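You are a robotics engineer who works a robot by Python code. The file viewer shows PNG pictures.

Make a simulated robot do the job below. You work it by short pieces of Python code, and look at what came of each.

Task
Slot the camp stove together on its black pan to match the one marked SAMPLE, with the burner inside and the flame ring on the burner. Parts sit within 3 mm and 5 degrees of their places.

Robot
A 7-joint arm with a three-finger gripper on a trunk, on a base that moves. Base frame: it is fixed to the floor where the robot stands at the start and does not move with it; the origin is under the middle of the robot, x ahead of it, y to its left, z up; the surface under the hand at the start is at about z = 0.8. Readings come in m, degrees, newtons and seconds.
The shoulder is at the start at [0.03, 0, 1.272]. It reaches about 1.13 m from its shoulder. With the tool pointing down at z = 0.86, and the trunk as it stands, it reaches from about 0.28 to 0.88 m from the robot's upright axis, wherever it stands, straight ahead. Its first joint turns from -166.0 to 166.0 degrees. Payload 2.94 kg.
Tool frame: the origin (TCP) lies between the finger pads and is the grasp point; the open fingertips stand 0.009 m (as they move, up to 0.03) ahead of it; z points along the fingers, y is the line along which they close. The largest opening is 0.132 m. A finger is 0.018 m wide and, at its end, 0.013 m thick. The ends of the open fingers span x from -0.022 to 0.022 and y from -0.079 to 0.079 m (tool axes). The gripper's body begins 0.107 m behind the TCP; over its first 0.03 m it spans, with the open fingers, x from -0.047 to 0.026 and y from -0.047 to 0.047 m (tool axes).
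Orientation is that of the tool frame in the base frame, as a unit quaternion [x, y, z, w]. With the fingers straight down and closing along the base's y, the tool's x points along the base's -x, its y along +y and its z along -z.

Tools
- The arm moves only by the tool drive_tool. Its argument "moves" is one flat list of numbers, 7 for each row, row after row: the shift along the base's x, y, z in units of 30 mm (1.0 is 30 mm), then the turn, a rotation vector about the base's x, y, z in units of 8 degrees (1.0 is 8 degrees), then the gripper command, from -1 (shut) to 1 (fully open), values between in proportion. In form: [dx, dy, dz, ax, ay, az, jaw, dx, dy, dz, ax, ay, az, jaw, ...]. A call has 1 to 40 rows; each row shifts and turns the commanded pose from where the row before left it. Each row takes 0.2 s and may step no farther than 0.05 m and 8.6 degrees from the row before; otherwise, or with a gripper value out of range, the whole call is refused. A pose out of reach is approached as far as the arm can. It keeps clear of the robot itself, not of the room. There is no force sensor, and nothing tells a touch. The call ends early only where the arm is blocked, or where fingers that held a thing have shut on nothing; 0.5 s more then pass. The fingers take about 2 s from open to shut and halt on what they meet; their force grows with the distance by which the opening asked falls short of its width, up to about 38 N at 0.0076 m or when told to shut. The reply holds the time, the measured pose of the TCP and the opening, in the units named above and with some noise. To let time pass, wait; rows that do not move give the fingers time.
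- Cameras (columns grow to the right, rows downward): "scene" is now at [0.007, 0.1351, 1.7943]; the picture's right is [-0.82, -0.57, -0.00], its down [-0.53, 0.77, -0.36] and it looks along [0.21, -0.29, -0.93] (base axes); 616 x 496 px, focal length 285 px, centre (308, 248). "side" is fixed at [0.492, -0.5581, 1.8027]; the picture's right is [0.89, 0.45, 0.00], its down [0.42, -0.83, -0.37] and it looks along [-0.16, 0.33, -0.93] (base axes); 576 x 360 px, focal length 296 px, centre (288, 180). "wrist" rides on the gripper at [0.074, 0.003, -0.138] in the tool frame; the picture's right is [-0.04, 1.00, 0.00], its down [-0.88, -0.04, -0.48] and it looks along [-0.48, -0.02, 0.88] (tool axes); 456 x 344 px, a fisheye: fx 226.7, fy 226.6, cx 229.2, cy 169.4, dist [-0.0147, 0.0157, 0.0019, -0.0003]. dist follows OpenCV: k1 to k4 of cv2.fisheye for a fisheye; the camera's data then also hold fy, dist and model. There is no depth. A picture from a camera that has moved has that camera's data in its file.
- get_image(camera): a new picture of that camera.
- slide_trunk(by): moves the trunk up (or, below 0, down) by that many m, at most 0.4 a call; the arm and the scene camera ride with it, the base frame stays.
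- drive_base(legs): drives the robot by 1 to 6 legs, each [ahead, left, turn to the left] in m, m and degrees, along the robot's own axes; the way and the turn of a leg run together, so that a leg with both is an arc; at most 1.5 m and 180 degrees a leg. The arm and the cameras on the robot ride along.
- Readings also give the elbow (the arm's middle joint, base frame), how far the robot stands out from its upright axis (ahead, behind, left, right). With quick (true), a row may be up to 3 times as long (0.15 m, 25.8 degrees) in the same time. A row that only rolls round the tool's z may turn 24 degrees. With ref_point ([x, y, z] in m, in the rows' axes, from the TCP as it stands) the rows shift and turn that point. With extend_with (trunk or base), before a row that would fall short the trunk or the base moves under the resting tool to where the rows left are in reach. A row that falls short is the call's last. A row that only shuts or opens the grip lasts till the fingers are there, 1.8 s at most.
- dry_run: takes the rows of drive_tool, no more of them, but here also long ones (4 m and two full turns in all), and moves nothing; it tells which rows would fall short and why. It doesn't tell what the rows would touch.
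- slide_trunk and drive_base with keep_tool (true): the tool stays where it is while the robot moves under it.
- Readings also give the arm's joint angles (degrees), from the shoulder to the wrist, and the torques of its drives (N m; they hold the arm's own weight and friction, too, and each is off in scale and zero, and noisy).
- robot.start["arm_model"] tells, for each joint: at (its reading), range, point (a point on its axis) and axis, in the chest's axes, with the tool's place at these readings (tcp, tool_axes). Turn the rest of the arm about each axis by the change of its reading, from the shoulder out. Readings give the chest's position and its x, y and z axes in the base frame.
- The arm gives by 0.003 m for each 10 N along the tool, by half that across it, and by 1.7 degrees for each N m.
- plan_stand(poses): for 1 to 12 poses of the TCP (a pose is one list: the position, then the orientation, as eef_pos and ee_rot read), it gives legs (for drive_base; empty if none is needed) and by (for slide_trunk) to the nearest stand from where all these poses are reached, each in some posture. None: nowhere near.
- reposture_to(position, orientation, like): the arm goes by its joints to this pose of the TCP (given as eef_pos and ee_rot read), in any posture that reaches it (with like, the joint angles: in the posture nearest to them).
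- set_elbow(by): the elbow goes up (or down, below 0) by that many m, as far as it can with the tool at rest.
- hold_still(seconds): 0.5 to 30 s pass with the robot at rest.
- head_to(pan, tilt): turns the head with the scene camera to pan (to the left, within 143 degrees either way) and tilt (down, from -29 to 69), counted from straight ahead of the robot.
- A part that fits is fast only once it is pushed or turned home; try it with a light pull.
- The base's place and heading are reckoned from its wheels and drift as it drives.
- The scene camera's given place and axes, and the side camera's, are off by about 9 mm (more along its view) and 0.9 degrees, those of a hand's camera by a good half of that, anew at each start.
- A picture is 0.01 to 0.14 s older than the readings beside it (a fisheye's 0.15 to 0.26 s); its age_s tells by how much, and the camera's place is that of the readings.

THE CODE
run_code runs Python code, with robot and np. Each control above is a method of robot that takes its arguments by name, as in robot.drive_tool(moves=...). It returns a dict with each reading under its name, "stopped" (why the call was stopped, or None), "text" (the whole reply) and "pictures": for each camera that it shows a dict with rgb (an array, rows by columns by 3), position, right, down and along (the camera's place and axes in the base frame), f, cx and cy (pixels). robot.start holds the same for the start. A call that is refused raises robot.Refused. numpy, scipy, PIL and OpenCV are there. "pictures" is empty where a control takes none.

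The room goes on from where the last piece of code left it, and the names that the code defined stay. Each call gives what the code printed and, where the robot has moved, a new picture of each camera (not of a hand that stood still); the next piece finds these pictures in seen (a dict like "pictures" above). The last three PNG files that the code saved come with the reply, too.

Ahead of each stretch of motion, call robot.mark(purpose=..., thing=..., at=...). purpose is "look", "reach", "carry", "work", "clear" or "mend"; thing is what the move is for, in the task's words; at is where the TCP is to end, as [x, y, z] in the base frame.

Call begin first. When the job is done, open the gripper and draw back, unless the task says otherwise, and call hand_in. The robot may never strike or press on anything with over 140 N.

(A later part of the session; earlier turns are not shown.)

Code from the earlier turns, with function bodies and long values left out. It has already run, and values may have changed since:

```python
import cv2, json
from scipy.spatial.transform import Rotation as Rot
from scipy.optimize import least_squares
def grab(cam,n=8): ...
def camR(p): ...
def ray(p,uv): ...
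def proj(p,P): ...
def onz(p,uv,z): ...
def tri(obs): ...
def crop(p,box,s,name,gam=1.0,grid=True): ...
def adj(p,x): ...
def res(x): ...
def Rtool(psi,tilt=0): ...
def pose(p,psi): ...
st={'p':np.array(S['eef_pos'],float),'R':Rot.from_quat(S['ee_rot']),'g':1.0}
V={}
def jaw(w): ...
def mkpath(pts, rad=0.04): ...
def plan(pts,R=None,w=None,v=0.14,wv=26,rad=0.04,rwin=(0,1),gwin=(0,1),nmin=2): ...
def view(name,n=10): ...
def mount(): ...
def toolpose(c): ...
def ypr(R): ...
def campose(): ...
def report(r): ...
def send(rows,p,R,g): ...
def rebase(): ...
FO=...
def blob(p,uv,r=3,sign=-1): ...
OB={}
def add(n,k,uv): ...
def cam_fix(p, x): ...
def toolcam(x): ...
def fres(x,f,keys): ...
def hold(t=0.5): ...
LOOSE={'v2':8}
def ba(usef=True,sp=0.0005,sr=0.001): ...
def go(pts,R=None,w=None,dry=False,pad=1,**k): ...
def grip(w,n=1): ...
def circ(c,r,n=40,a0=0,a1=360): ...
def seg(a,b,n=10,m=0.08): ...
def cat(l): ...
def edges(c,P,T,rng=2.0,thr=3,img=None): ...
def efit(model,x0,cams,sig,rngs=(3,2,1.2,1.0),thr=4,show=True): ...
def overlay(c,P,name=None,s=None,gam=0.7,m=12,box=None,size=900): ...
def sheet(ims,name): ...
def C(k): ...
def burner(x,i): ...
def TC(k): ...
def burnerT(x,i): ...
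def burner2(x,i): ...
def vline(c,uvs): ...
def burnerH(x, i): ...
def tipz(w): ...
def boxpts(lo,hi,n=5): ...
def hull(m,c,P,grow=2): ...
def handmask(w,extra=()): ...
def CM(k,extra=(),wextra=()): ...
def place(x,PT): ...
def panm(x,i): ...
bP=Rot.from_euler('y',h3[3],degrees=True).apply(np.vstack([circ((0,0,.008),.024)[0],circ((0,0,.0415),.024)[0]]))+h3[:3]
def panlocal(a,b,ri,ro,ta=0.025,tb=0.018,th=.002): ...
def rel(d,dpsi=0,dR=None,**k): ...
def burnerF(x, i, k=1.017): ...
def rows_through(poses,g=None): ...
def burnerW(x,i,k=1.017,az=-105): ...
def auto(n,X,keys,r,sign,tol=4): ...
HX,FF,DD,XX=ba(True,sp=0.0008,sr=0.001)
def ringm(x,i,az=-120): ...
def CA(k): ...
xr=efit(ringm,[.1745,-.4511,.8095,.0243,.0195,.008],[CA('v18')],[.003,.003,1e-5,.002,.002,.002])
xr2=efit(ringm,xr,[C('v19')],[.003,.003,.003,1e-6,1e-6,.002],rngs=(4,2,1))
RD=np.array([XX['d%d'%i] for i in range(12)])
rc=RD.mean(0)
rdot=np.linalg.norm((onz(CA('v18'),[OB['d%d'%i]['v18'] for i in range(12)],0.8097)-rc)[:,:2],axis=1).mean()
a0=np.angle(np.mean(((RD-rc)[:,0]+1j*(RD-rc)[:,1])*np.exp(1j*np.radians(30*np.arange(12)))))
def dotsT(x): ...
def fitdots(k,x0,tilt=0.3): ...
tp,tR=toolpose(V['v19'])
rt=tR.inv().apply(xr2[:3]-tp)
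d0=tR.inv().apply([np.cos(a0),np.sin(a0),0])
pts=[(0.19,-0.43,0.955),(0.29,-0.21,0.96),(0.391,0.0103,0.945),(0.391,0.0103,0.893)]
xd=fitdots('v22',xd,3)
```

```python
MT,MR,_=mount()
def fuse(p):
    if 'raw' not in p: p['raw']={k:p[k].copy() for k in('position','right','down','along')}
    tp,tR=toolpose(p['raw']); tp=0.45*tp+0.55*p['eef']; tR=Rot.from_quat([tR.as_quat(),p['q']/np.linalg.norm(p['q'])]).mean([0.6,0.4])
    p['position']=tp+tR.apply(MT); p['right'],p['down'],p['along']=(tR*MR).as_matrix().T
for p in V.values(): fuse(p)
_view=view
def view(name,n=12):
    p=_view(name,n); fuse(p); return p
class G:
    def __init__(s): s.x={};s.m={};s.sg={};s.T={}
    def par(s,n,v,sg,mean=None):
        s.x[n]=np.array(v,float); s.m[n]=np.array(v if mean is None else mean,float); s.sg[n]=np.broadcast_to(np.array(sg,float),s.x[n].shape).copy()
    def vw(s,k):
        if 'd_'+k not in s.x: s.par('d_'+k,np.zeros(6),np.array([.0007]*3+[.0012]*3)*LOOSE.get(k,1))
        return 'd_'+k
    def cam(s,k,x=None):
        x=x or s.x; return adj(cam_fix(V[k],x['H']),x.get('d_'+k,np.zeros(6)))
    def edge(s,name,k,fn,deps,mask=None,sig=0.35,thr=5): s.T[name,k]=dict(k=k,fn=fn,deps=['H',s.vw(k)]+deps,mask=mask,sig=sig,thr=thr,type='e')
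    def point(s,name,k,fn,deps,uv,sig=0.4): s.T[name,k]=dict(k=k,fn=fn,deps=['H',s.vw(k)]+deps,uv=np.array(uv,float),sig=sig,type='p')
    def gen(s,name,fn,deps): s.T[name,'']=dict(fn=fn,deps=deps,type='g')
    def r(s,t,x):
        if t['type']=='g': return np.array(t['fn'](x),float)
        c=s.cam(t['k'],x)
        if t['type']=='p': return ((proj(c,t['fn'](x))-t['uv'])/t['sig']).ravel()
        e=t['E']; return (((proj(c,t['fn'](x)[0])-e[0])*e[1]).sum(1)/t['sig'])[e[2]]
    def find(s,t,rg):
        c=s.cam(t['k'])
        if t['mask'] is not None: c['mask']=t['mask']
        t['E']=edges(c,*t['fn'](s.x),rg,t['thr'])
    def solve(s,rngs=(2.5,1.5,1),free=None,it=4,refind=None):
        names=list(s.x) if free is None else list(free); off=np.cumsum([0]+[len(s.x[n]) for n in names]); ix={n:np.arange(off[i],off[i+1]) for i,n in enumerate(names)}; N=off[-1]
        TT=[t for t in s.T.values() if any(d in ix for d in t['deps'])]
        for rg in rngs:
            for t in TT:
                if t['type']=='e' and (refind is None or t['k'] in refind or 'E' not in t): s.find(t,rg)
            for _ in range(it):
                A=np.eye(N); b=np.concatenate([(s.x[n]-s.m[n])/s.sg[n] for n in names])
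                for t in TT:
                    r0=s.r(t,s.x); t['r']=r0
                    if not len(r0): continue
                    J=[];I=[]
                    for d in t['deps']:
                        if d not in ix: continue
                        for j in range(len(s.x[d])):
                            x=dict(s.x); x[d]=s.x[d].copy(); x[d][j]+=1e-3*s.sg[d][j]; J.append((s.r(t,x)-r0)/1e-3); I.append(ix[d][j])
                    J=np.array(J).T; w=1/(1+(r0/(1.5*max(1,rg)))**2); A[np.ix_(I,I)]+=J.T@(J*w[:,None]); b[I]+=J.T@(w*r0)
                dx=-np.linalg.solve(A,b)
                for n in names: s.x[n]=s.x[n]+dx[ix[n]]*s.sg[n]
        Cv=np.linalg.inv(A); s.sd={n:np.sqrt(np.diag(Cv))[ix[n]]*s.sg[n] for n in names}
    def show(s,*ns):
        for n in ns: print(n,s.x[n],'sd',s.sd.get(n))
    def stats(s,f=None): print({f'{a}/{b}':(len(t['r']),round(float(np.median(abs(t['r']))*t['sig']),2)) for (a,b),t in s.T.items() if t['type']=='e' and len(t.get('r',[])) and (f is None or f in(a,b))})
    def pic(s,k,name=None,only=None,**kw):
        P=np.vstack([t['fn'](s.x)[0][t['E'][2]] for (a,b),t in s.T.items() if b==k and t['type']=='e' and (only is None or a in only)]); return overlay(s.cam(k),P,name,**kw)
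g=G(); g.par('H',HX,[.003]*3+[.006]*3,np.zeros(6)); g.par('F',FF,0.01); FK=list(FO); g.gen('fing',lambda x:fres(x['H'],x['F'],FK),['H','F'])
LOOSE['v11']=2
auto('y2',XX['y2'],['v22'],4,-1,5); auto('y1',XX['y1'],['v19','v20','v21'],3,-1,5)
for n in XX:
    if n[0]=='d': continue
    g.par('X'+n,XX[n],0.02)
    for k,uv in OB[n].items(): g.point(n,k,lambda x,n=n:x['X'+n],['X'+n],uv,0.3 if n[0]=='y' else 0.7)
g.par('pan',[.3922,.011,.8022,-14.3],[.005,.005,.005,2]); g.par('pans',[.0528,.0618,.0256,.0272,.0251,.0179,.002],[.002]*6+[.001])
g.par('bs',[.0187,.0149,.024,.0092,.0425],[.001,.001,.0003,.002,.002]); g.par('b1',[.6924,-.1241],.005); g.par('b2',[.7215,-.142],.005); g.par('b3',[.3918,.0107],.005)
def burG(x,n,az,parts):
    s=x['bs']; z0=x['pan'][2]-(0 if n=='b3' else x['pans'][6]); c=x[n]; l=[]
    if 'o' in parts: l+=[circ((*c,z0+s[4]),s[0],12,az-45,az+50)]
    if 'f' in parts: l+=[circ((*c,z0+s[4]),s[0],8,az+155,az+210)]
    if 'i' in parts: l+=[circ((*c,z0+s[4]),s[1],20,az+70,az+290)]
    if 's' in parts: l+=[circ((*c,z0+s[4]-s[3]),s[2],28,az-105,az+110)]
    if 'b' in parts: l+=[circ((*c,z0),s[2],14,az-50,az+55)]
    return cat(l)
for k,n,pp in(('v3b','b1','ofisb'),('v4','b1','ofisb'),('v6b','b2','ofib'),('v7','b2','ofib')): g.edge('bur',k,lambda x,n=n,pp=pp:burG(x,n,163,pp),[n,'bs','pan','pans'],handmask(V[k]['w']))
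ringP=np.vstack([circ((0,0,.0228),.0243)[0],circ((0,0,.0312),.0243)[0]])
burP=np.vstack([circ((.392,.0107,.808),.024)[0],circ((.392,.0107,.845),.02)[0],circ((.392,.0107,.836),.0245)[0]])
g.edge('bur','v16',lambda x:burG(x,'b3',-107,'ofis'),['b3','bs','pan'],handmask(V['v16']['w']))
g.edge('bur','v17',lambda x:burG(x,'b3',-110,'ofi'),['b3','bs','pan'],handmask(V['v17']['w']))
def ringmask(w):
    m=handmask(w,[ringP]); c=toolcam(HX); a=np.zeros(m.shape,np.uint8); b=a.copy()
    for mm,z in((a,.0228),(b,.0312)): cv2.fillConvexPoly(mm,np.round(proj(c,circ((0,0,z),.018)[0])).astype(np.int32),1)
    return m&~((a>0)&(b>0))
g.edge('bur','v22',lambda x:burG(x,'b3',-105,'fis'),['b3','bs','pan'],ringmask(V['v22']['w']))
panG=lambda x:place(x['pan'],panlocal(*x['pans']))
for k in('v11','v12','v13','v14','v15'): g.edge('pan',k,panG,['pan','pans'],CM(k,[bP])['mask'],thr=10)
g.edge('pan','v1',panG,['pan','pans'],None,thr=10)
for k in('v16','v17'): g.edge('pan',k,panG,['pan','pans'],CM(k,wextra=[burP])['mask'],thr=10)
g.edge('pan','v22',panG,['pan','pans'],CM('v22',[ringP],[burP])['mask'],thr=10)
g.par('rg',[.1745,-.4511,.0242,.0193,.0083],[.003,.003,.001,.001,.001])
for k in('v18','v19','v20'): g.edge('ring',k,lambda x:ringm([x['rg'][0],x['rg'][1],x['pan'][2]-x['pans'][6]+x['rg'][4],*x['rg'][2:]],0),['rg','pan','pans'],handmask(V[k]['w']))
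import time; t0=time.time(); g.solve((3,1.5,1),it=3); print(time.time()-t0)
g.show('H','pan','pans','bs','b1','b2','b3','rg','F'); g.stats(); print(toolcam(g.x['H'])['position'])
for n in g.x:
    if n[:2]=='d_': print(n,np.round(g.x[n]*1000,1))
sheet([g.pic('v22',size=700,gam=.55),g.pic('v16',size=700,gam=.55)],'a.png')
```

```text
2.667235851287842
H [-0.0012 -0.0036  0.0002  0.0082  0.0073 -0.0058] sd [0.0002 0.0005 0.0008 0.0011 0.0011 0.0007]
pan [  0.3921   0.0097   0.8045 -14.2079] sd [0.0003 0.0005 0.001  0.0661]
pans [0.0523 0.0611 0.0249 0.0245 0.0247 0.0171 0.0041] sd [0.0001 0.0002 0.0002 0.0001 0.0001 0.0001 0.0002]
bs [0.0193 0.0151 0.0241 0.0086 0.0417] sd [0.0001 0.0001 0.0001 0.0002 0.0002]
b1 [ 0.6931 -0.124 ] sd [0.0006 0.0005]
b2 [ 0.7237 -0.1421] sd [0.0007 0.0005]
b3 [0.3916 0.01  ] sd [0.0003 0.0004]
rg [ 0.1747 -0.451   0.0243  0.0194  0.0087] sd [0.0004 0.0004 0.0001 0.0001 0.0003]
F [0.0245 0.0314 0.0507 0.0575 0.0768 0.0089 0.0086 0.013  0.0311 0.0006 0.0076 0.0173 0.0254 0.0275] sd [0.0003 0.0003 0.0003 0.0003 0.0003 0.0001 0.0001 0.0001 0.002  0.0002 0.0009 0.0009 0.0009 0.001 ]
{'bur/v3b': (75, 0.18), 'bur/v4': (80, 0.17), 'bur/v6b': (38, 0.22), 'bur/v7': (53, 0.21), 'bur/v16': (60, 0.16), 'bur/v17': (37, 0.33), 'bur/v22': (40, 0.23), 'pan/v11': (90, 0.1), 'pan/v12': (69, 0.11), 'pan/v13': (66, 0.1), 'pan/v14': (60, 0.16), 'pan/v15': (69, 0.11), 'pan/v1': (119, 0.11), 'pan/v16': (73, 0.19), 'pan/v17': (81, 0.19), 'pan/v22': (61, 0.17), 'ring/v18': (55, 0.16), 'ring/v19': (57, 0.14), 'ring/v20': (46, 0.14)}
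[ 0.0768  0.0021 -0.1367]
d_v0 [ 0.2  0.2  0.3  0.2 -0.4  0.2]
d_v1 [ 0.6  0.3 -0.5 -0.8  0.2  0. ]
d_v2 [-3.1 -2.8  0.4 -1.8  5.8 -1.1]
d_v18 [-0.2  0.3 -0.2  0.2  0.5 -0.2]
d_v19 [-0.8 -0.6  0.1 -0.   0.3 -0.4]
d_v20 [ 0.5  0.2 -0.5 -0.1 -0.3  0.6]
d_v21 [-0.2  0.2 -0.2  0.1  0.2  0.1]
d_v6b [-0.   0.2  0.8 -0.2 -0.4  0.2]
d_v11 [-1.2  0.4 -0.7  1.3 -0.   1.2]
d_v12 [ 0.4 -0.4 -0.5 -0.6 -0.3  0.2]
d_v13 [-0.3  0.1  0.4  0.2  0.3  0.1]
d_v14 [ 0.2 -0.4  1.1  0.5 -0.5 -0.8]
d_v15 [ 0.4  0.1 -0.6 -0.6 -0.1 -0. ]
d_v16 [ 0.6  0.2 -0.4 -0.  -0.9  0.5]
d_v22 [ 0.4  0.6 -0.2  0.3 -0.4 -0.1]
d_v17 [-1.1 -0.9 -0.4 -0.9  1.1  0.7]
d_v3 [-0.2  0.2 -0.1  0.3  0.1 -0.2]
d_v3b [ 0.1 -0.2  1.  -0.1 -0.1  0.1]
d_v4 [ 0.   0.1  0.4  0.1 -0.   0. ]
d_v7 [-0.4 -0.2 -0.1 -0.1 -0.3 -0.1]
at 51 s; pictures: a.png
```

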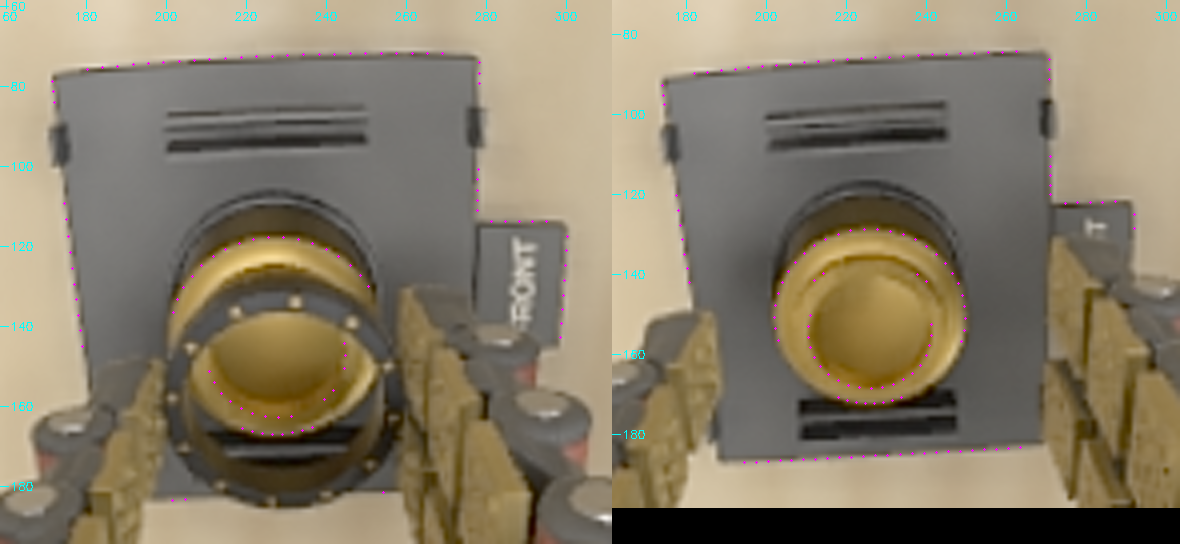

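```python
def panlocal(a,b,ri,ro,ta=0.025,tb=0.018,th=.003):
    return cat([seg((-a,-b,-th),(a,-b,-th),24),seg((-a,b,0),(-.028,b,0),6),seg((a,b,0),(.028,b,0),6),seg((a,-.033,0),(a,.035,0),14),seg((a,-b,0),(a,-.052,0),3,.2),
      seg((-a,-b,0),(-a,-.052,0),3,.2),seg((-a,-.033,0),(-a,-.02,0),5),seg((-a,.036,0),(-a,.02,0),5),
      seg((-a-ta,-tb,0),(-a-ta,tb,0),8),seg((-a,-tb,-th),(-a-ta,-tb,-th),5,.2),seg((-a,tb,0),(-a-ta,tb,0),5,.2),
      circ((0,0,0),ri,12,50,135)])
for k,n,pp,az in(('v3b','b1','fisb',163),('v4','b1','ofisb',163),('v6b','b2','fib',163),('v7','b2','fib',163),('v16','b3','fis',-107),('v17','b3','fi',-110)): g.edge('bur',k,lambda x,n=n,pp=pp,az=az:burG(x,n,az,pp),[n,'bs','pan','pans'],handmask(V[k]['w']))
g.x['bs'][0]=.0186
g.solve((1.5,1,1),it=3); g.show('H','pan','pans','bs','b1','b2','b3','rg'); g.stats('bur'); HX=g.x['H']
def TP(k):
    # tool pose that goes with the adjusted camera
    c=g.cam(k); tc=toolcam(g.x['H']); Rt=Rot.from_matrix(camR(c)@camR(tc).T); return c['position']-Rt.apply(tc['position']),Rt
def inT(k,P): p,Rt=TP(k); return Rt.inv().apply(np.array(P)-p)
zt0=g.x['pan'][2]-g.x['pans'][6]
print('ring top in tool v20',inT('v20',[*g.x['rg'][:2],zt0+g.x['rg'][4]]))
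def ringT(x,i):
    r=g.x['rg']; P,T=cat([circ((0,0,0),r[2],16,130,235),circ((0,0,0),r[3],14,-60,65),circ((0,0,r[4]),r[2],12,-50,55),circ((0,0,r[4]),r[3],12,130,235)]); Rb=Rot.from_euler('y',x[3],degrees=True); return Rb.apply(P)+x[:3],Rb.apply(T)
for k in('v20','v21','v22'): xd=fitdots(k,xd,3); xrt=efit(ringT,[0,0,.023,0],[TC(k)],[.002]*3+[2],rngs=(1.5,1),thr=15)
btop=lambda:np.array([*g.x['b3'],g.x['pan'][2]+g.x['bs'][4]])
print('burner top in tool',inT('v22',btop()),TP('v22')[0],ypr(TP('v22')[1]))
```

```text
H [-0.0012 -0.0036  0.0002  0.0085  0.0075 -0.0058] sd [0.0002 0.0005 0.0008 0.0011 0.0011 0.0007]
pan [  0.392    0.0095   0.8044 -14.2251] sd [0.0003 0.0005 0.001  0.0667]
pans [0.0523 0.061  0.025  0.0272 0.0247 0.0171 0.0039] sd [0.0001 0.0002 0.0002 0.002  0.0001 0.0001 0.0003]
bs [0.0191 0.015  0.0241 0.0088 0.0417] sd [0.0001 0.0001 0.0001 0.0002 0.0002]
b1 [ 0.6932 -0.124 ] sd [0.0006 0.0005]
b2 [ 0.7235 -0.1419] sd [0.0007 0.0005]
b3 [0.3917 0.0101] sd [0.0003 0.0005]
rg [ 0.1747 -0.451   0.0243  0.0194  0.0087] sd [0.0004 0.0004 0.0001 0.0001 0.0003]
{'bur/v3b': (68, 0.15), 'bur/v4': (80, 0.2), 'bur/v6b': (29, 0.19), 'bur/v7': (42, 0.19), 'bur/v16': (56, 0.19), 'bur/v17': (26, 0.46), 'bur/v22': (40, 0.25)}
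ring top in tool v20 [0.0001 0.0002 0.0238]
dots [ 0.      0.0002  0.0229  8.1715  0.5706 -0.2597] 0.04743150358983428
fit [-0.      0.0002  0.024  -0.2377] 
  sd [0.0002 0.0001 0.0006 0.5191] n [49] med px 0.12
dots [ 0.0001  0.0002  0.0224  7.8978 -0.5986 -0.9609] 0.07333188942534719
fit [-0.0001  0.0002  0.0243 -0.6181] 
  sd [0.0002 0.0001 0.0005 0.5107] n [54] med px 0.12
dots [ 0.0002  0.0002  0.0222  7.881  -0.2781 -1.852 ] 0.10725592534979
fit [0.0002 0.0002 0.0239 0.3618] 
  sd [0.0003 0.0001 0.0008 0.7907] n [38] med px 0.17
burner top in tool [ 0.002  -0.0012  0.0451] [0.3909 0.0124 0.8912] [75.48  0.04 -0.11]
at 51 s; pictures: none, as the robot has not moved
```

```python
def addpanview(k,mask,bur=None,burmask=None,az=-105):
    auto('y2',g.x['Xy2'],[k],4,-1,5)
    if k in OB['y2']: g.point('y2',k,lambda x:x['Xy2'],['Xy2'],OB['y2'][k],0.3)
    g.edge('pan',k,panG,['pan','pans'],mask,thr=10)
    if bur: g.edge('bur',k,lambda x:burG(x,'b3',az,bur),['b3','bs','pan'],burmask)
    g.solve((3,1.5,1),free=['d_'+k]); print('d',np.round(g.x['d_'+k]*1000,1)); g.stats(k)
d=TP('v22')[1].apply([0.002,-0.0014,0.0102]); print(d)
rel([[d[0],d[1],d[2]*0.5],d],v=0.015,pad=2,rad=0.003)
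view('v23',16); addpanview('v23',CM('v23',[ringP],[burP])['mask'],'fis',ringmask(V['v23']['w']))
xrt=efit(ringT,[0,0,.024,0],[TC('v23')],[.002]*3+[2],rngs=(1.5,1),thr=15)
print('burner top in tool',inT('v23',btop()))
g.pic('v23','a.png',only=['bur'],box=(185,110,275,200),s=11,gam=0.55);
```

```text
[ 0.0009 -0.0023 -0.0102]
t 52.1 stop None eef [0.3912, 0.0094, 0.8835] tool [0.3917 0.0086 0.884 ] [75.46  0.15 -0.15] err mm [-0.2  0.6  1.2] rot err [-0.18 -0.11 -0.04] w 0.0465 chest [0.0051, 0.0015, 1.2705]
   q [-1.4, 2.5, 63.1, 102.4, -0.6, 11.7, -73.6] tau [0.34, -17.36, -17.33, -3.79, 0.04, 0.17, -0.16]
d [-0.4 -0.  -0.9 -0.2  0.3  0.6]
{'pan/v23': (59, 0.18), 'bur/v23': (25, 0.18)}
fit [0.0003 0.0002 0.0235 1.3546] 
  sd [0.0003 0.0001 0.0008 0.742 ] n [41] med px 0.22
burner top in tool [-0.0013 -0.0003  0.0367]
Traceback (most recent call last):
  File "code40", line 13, in <module>
    g.pic('v23','a.png',only=['bur'],box=(185,110,275,200),s=11,gam=0.55);
    ~~~~~^^^^^^^^^^^^^^^^^^^^^^^^^^^^^^^^^^^^^^^^^^^^^^^^^^^^^^^^^^^^^^^^
TypeError: G.pic() got multiple values for argument 's'
at 52 s; pictures: scene, wrist, side
```

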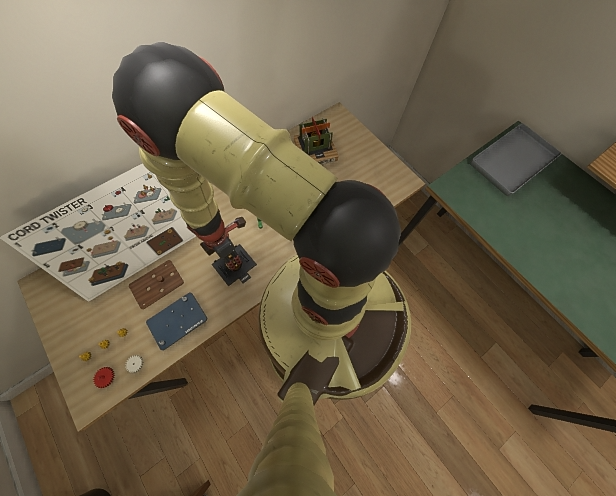

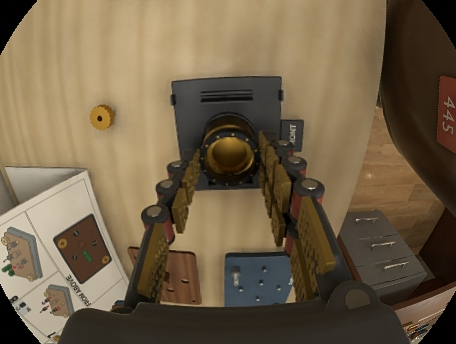

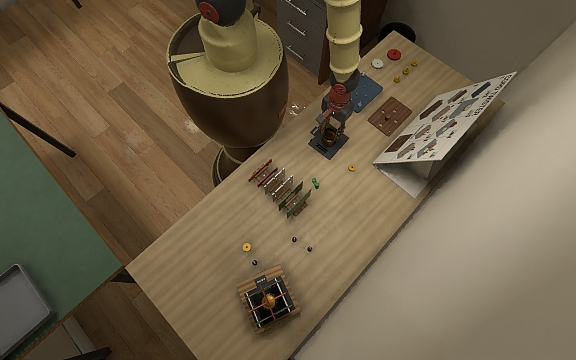

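```python
def _pic(self,k,name=None,only=None,**kw):
    P=np.vstack([t['fn'](self.x)[0][t['E'][2]] for (a,b),t in self.T.items() if b==k and t['type']=='e' and (only is None or a in only)]); return overlay(self.cam(k),P,name,**kw)
G.pic=_pic
a=g.pic('v23',only=['bur'],box=(185,110,275,200),s=8,gam=0.55)
d=TP('v23')[1].apply([-0.0011,-0.0005,0.003]); print(d)
rel([d],v=0.01,pad=2)
view('v24',16); addpanview('v24',CM('v24',[ringP],[burP])['mask'],'fis',ringmask(V['v24']['w']))
xrt=efit(ringT,[0,0,.024,0],[TC('v24')],[.002]*3+[2],rngs=(1.5,1),thr=15)
print('burner top in tool',inT('v24',btop()))
sheet([a,g.pic('v24',only=['bur'],box=(185,110,275,200),s=8,gam=0.55)],'a.png')
```

```text
[ 0.0008  0.0009 -0.003 ]
t 53.0 stop None eef [0.3911, 0.01, 0.8805] tool [0.3925 0.0094 0.8809] [75.48  0.13 -0.14] err mm [-0.1  0.5  1.1] rot err [-0.16 -0.1  -0.02] w 0.0465 chest [0.0052, 0.0015, 1.2705]
   q [-1.4, 3.0, 63.4, 102.0, -0.6, 11.4, -73.5] tau [-0.07, -18.51, -17.38, -3.3, 0.06, 0.13, -0.04]
d [-0.4 -0.2 -1.7 -0.2  0.7 -0.1]
{'pan/v24': (59, 0.11), 'bur/v24': (15, 0.2)}
fit [0.0004 0.0003 0.0232 0.2656] 
  sd [0.0003 0.0001 0.0008 0.7022] n [37] med px 0.21
burner top in tool [-0.0008 -0.0002  0.0328]
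at 53 s; pictures: scene, wrist, side, a.png
```

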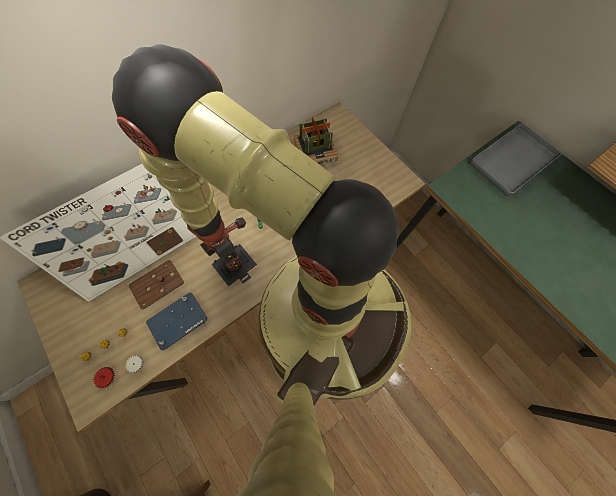

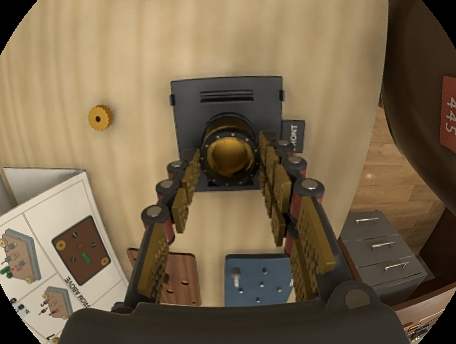

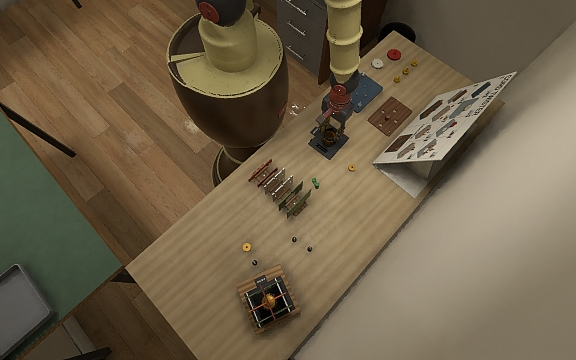

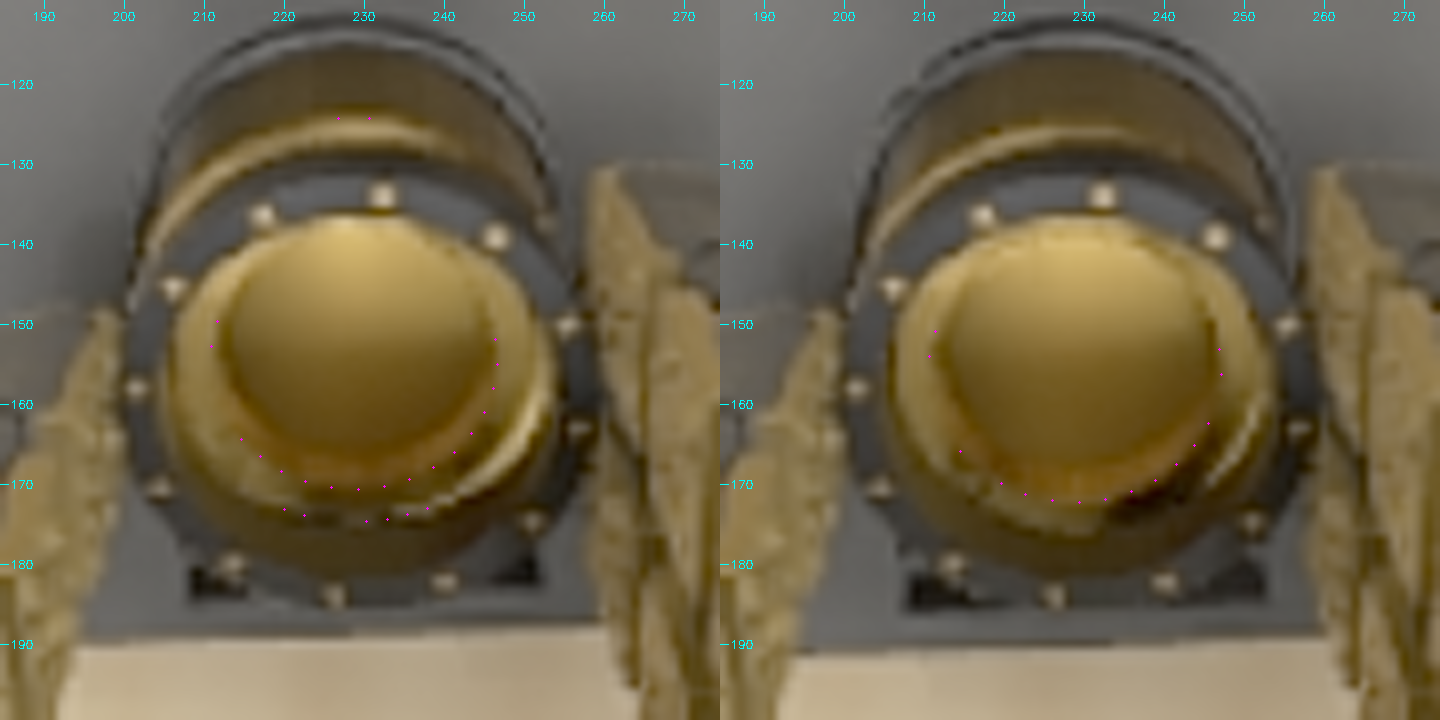

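```python
Rt=TP('v24')[1]; p0=st['p'].copy()
send(*rows_through([(p0+Rt.apply(a),st['R']) for a in [(-.0009,-.0003,0),(-.0009,-.0003,.0003),(-.0009,-.0003,.0015),(-.0009,-.0003,.003),(-.0009,-.0003,.004),(-.0009,-.0003,.004),(-.0009,-.0003,.004)]]))
view('v25',16); addpanview('v25',CM('v25',[ringP],[burP])['mask'],'is',ringmask(V['v25']['w']))
xrt=efit(ringT,[0,0,.024,0],[TC('v25')],[.002]*3+[4],rngs=(2,1),thr=15); xd=fitdots('v25',xd,5)
print('burner top in tool',inT('v25',btop()))
g.pic('v25','a.png',only=['bur'],box=(185,110,275,200),s=10,gam=0.55);
```

```text
t 54.5 stop None eef [0.3929, 0.0126, 0.8758] tool [0.3935 0.0105 0.8755] [75.57  0.14 -0.08] err mm [ 0.3  0.7 -0.3] rot err [-0.15 -0.04  0.07] w 0.0465 chest [0.0051, 0.0015, 1.2705]
   q [-1.7, 3.6, 63.5, 101.5, -0.7, 11.1, -73.1] tau [0.52, -18.49, -17.34, -3.45, 0.08, -0.04, -0.15]
d [-0.7 -0.5  0.2 -0.3  0.1 -0.3]
{'pan/v25': (59, 0.2), 'bur/v25': (26, 0.3)}
fit [0.     0.0004 0.0241 0.026 ] 
  sd [0.0003 0.0001 0.0007 0.6011] n [45] med px 0.18
dots [ 0.0002  0.0002  0.0228  7.9514  0.1595 -0.0894] 0.0662001567749968
burner top in tool [0.0011 0.0006 0.0297]
at 55 s; pictures: scene, wrist, side, a.png
```

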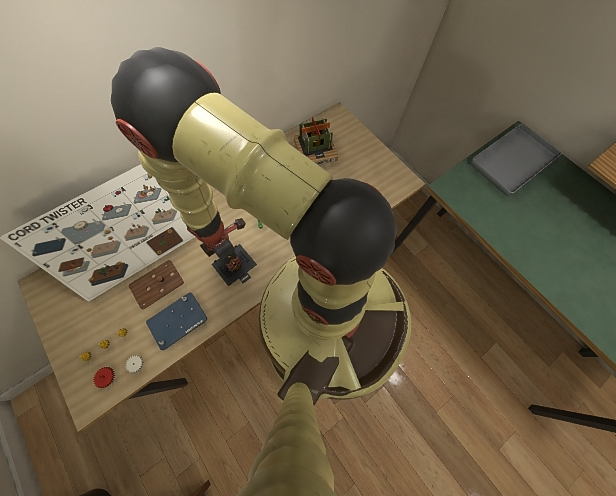

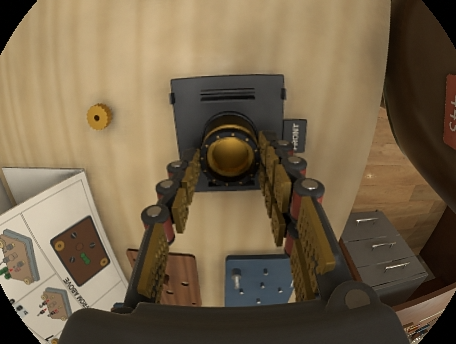

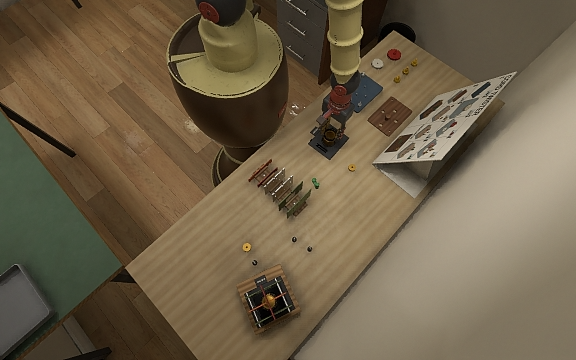

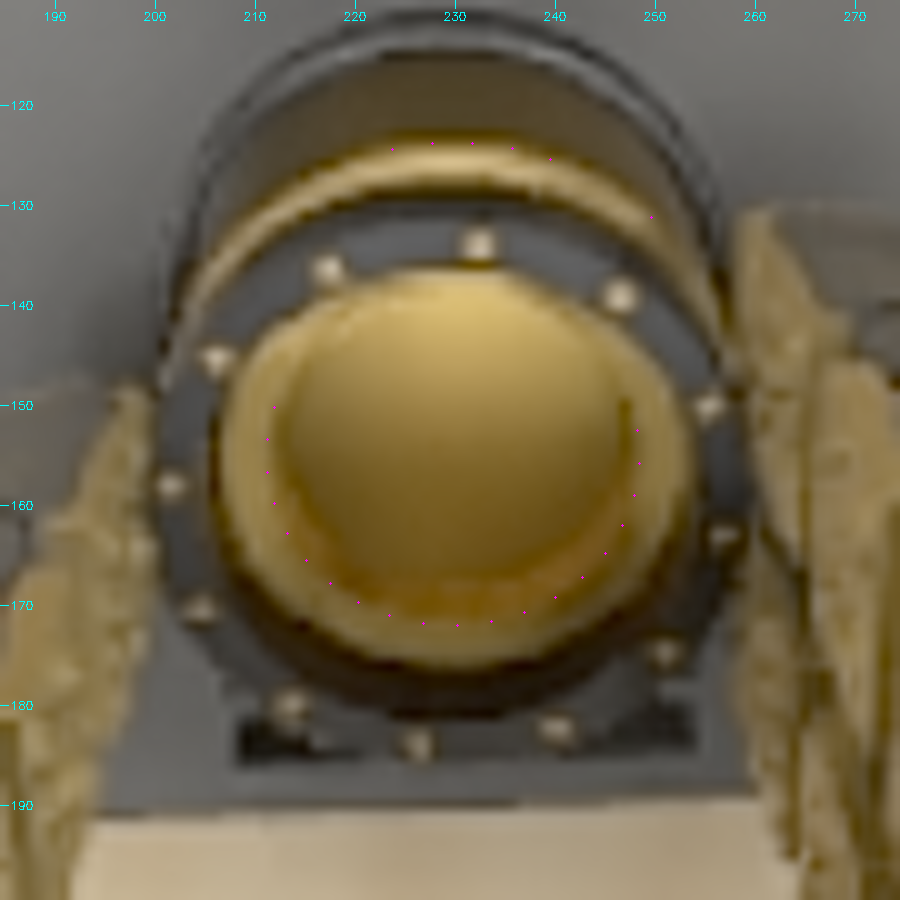

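```python
d=TP('v25')[1].apply([0.0005,0.0002,0.0057]); rel([d],v=0.01,pad=2)
view('v26',16); addpanview('v26',CM('v26',[ringP],[burP])['mask'],'is',ringmask(V['v26']['w']))
xrt=efit(ringT,[0,0,.024,0],[TC('v26')],[.002]*3+[4],rngs=(2,1),thr=15); xd=fitdots('v26',xd,5)
print('burner top in tool',inT('v26',btop()))
g.pic('v26','a.png',only=['bur'],box=(185,110,275,200),s=10,gam=0.55);
```

```text
t 55.6 stop None eef [0.3934, 0.0103, 0.872] tool [0.3934 0.0108 0.8722] [75.39  0.09 -0.09] err mm [0.5 1.5 2.1] rot err [-0.11 -0.07 -0.11] w 0.0465 chest [0.0047, 0.0016, 1.2705]
   q [-1.6, 4.3, 63.8, 100.9, -0.5, 10.7, -73.5] tau [1.33, -17.29, -16.14, -2.94, -0.03, -0.14, -0.15]
d [-0.5  0.2 -1.  -0.6 -0.3  0.2]
{'pan/v26': (59, 0.1), 'bur/v26': (17, 0.2)}
fit [ 0.0001  0.0004  0.0235 -1.0511] 
  sd [0.0003 0.0001 0.0008 0.7373] n [33] med px 0.13
dots [ 0.0006  0.0002  0.0217  7.7741 -0.1129 -0.14  ] 0.09413188267430428
burner top in tool [0.0008 0.0011 0.0249]
at 56 s; pictures: scene, wrist, side, a.png
```

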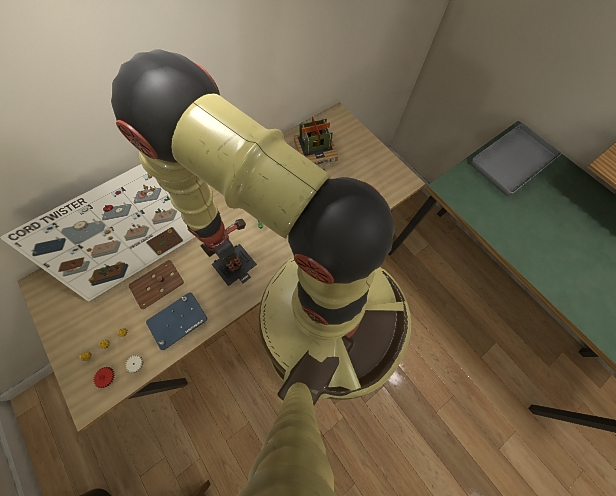

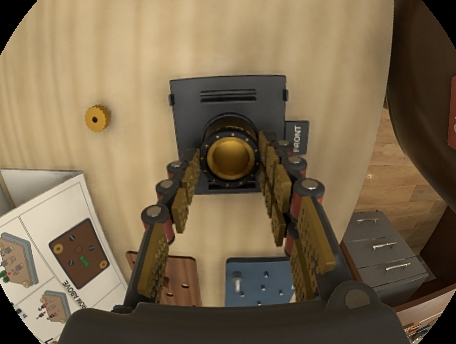

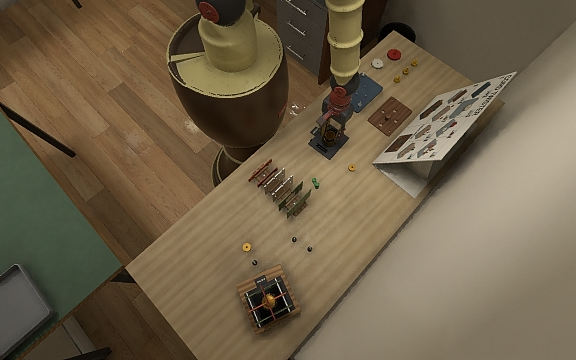

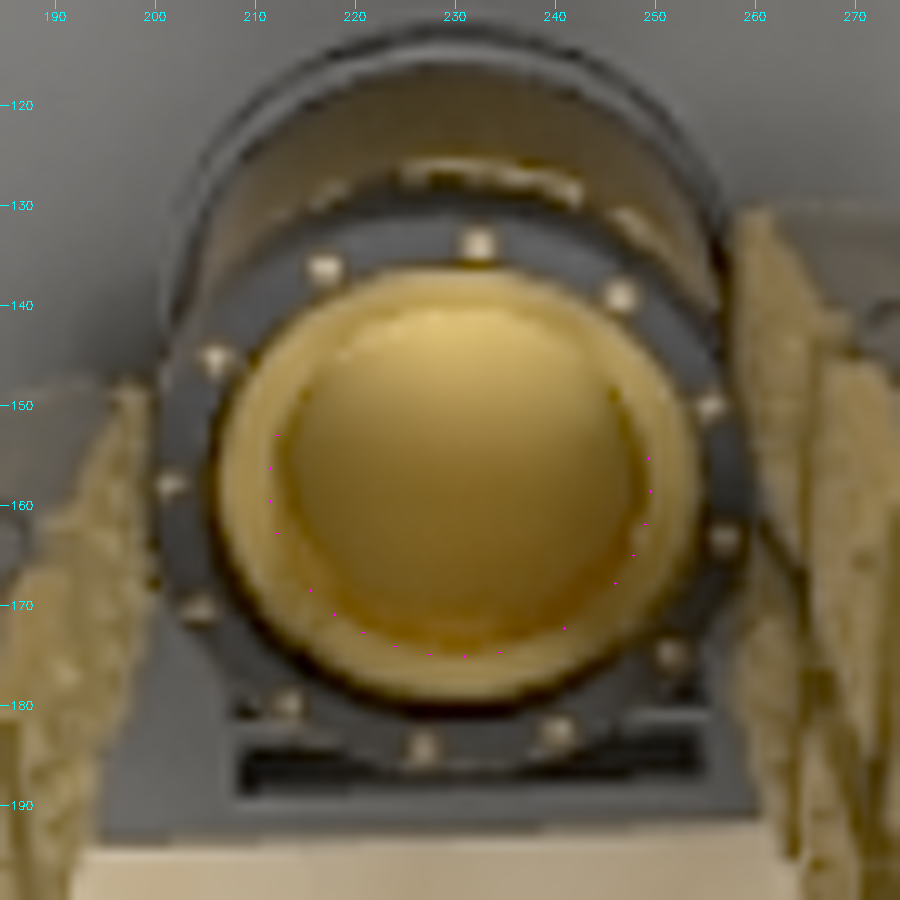

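```python
crop(V['v17'],(105,72,205,195),10,'a.png',0.8); crop(V['v17'],(175,70,300,190),10,'b.png',0.8)
c1=g.cam('v1'); c17=g.cam('v17')
for n,a,b in [('s1b',(366,76.3),(226.5,181.3)),('s2a',(289,93.5),(182.3,95)),('s2b',(360.3,105.7),(192.3,182.6)),('s1m',(332.7,68),(224.3,139.5)),('s2m',(327.6,99),(188,141)),('ra',(283.5,32.3),(255.3,84)),('rb',(349,46.3),(255.5,158)),('oa',(280.3,5),(286.5,77.5)),('om',(321.3,13.6),(286.8,122))]:
    print(n,tri([(c1,a),(c17,b)]))
crop(V['v18'],(150,252,300,312),9,'c.png',0.8);
```

```text
s1b (array([ 0.3096, -0.1981,  0.8898]), [array([-0.02, -0.04]), array([-0.03,  0.03])])
s2a (array([ 0.3163, -0.3004,  0.8887]), [array([-0.04, -0.08]), array([-0.08,  0.06])])
s2b (array([ 0.3466, -0.2079,  0.8865]), [array([0.01, 0.02]), array([ 0.01, -0.02])])
s1m (array([ 0.2939, -0.2467,  0.8975]), [array([-0.06, -0.16]), array([-0.17,  0.11])])
s2m (array([ 0.3294, -0.2559,  0.8919]), [array([-0.25, -0.43]), array([-0.41,  0.39])])
ra (array([ 0.2437, -0.2778,  0.831 ]), [array([0.03, 0.22]), array([ 0.25, -0.06])])
rb (array([ 0.2728, -0.1934,  0.8475]), [array([0.02, 0.1 ]), array([ 0.1 , -0.04])])
oa (array([ 0.2069, -0.2754,  0.8394]), [array([-0.  ,  0.26]), array([ 0.31, -0.02])])
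om (array([ 0.2253, -0.2283,  0.854 ]), [array([ 0.09, -0.62]), array([-0.73, -0.02])])
at 56 s; pictures: a.png, b.png, c.png
```

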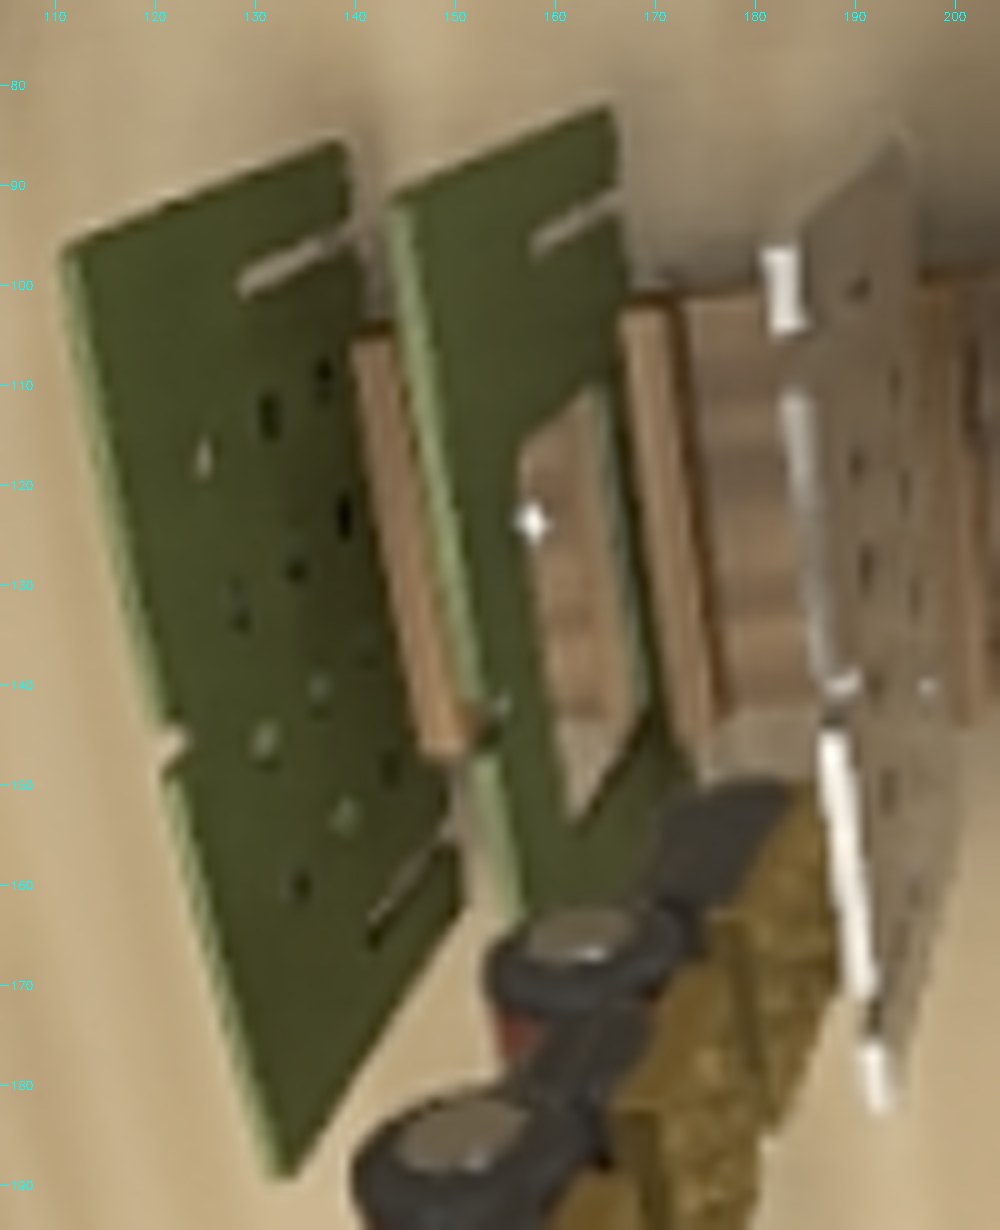

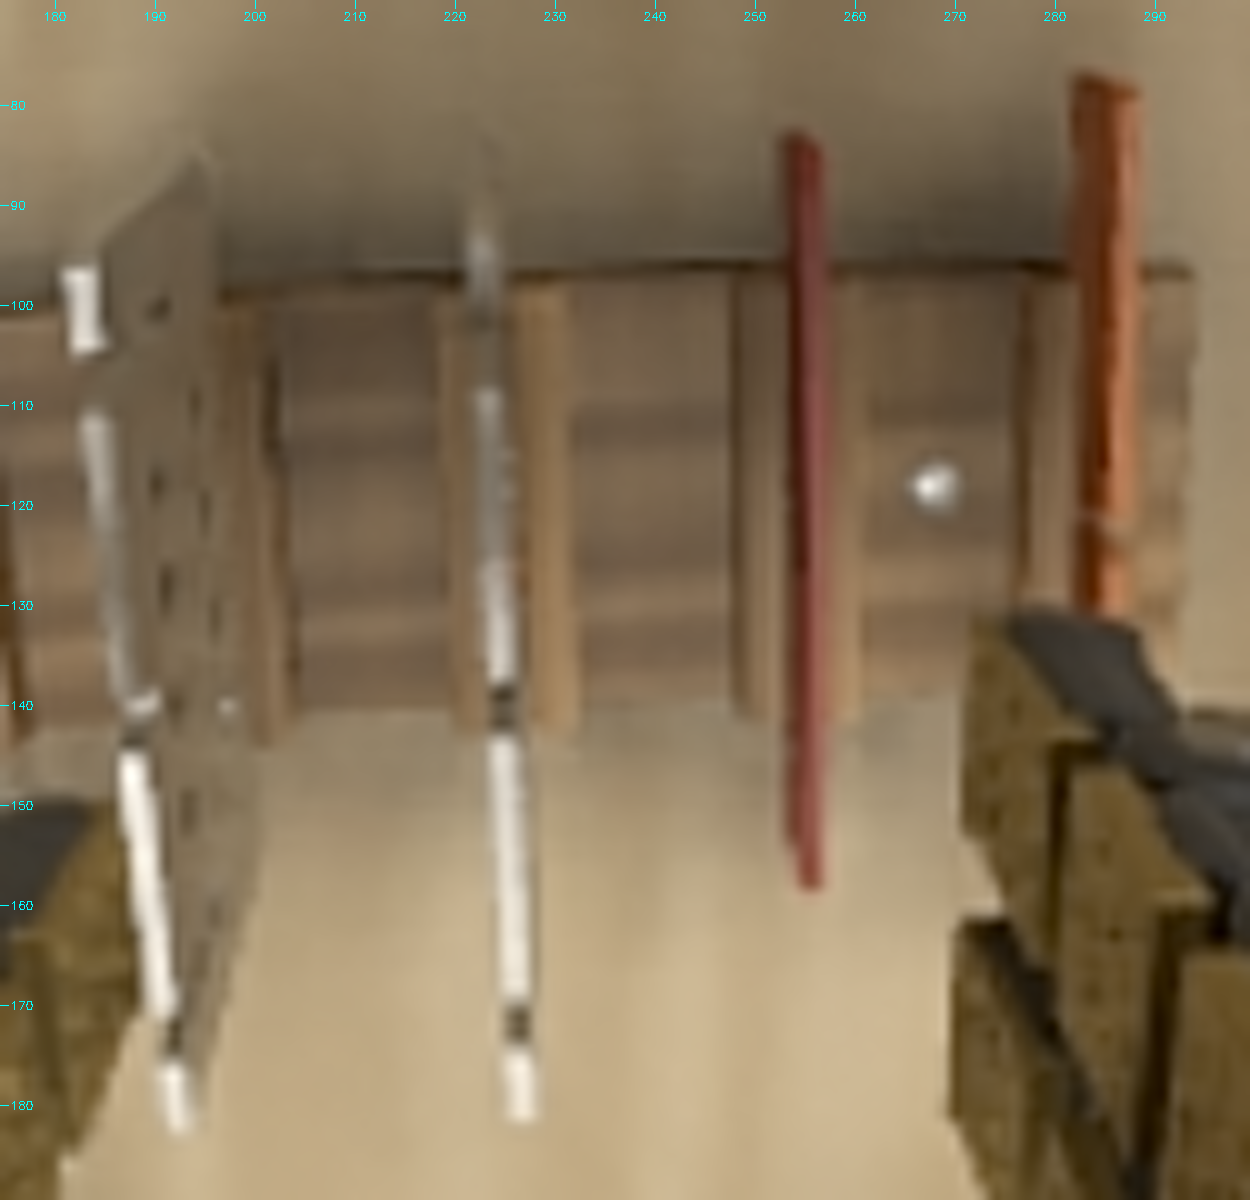

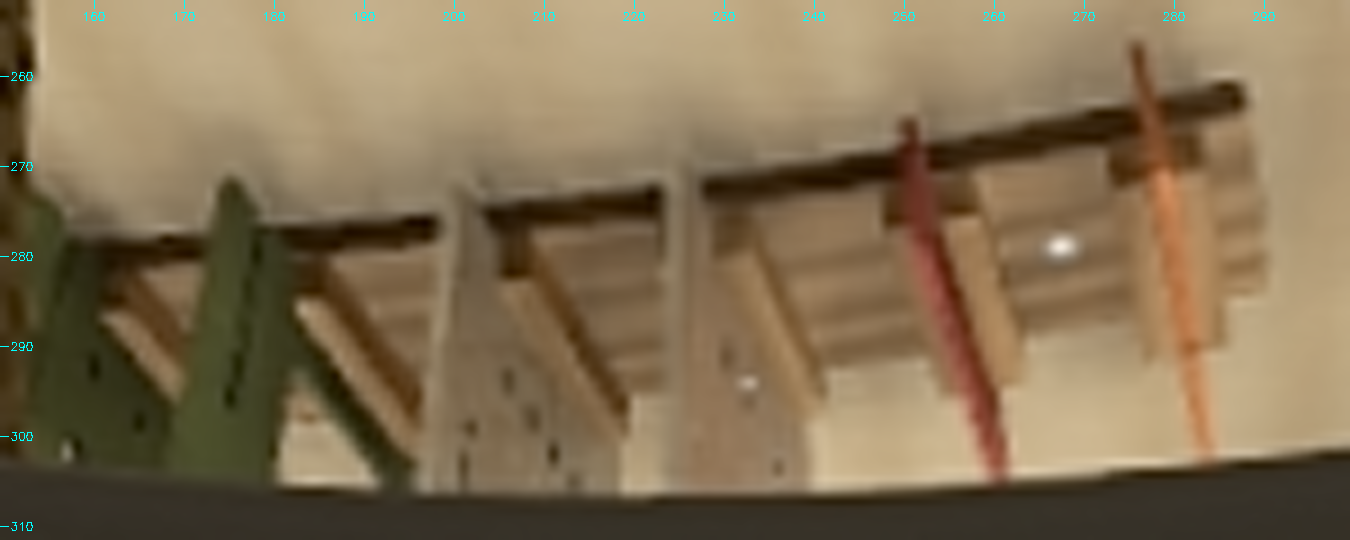

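```python
robot.mark(purpose='clear',thing='flame ring',at=[0.390,0.0,0.91])
grip(0.060)
go([st['p']+[0,0,0.025],(0.390,0.002,0.91)],v=0.07,pad=1)
view('v27',12)
robot.mark(purpose='reach',thing='first silver side wall',at=[0.2945,-0.2445,0.893])
go([(0.37,-0.05,0.95),(0.305,-0.21,0.95),(0.2945,-0.2445,0.928)],Rtool(72),w=0.021,v=0.13,gwin=(0.1,0.8),pad=2)
view('v28',16)
crop(V['v27'],(165,75,300,195),8,'a.png',0.55); crop(V['v28'],(60,50,340,230),5,'b.png',0.8);
```

```text
t 56.6 stop None eef [0.3914, 0.01, 0.8708] tool [0.3923 0.01   0.8705] [75.52  0.05 -0.15] err mm [-0.6  0.7  0.4] rot err [-0.09 -0.13  0.02] w 0.0604 chest [0.0051, 0.0015, 1.2704]
   q [-1.6, 4.4, 63.9, 100.9, -0.7, 10.5, -73.3] tau [0.61, -18.24, -17.05, -3.04, -0.08, 0.06, -0.09]
t 57.6 stop None eef [0.3889, 0.0027, 0.9107] tool [0.3902 0.0032 0.9113] [75.5   0.08 -0.16] err mm [0.2 1.2 1.3] rot err [-0.12 -0.13  0.  ] w 0.0604 chest [0.0039, 0.0001, 1.2703]
   q [-0.4, -0.8, 61.1, 105.2, -0.3, 14.2, -74.8] tau [0.72, -16.51, -18.04, -4.37, -0.14, 0.08, -0.1]
t 61.0 stop None eef [0.2942, -0.2436, 0.9285] tool [ 0.2956 -0.2443  0.9287] [72.22  0.08 -0.01] err mm [1.1 0.2 0.7] rot err [-0.08  0.01  0.22] w 0.0208 chest [0.0039, -0.002, 1.2705]
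   q [42.8, -1.9, 58.6, 107.2, -0.1, 16.0, -115.0] tau [0.83, -16.68, -17.34, -4.72, 0.05, 0.02, -0.15]
at 61 s; pictures: scene, wrist, side, a.png, b.png
```

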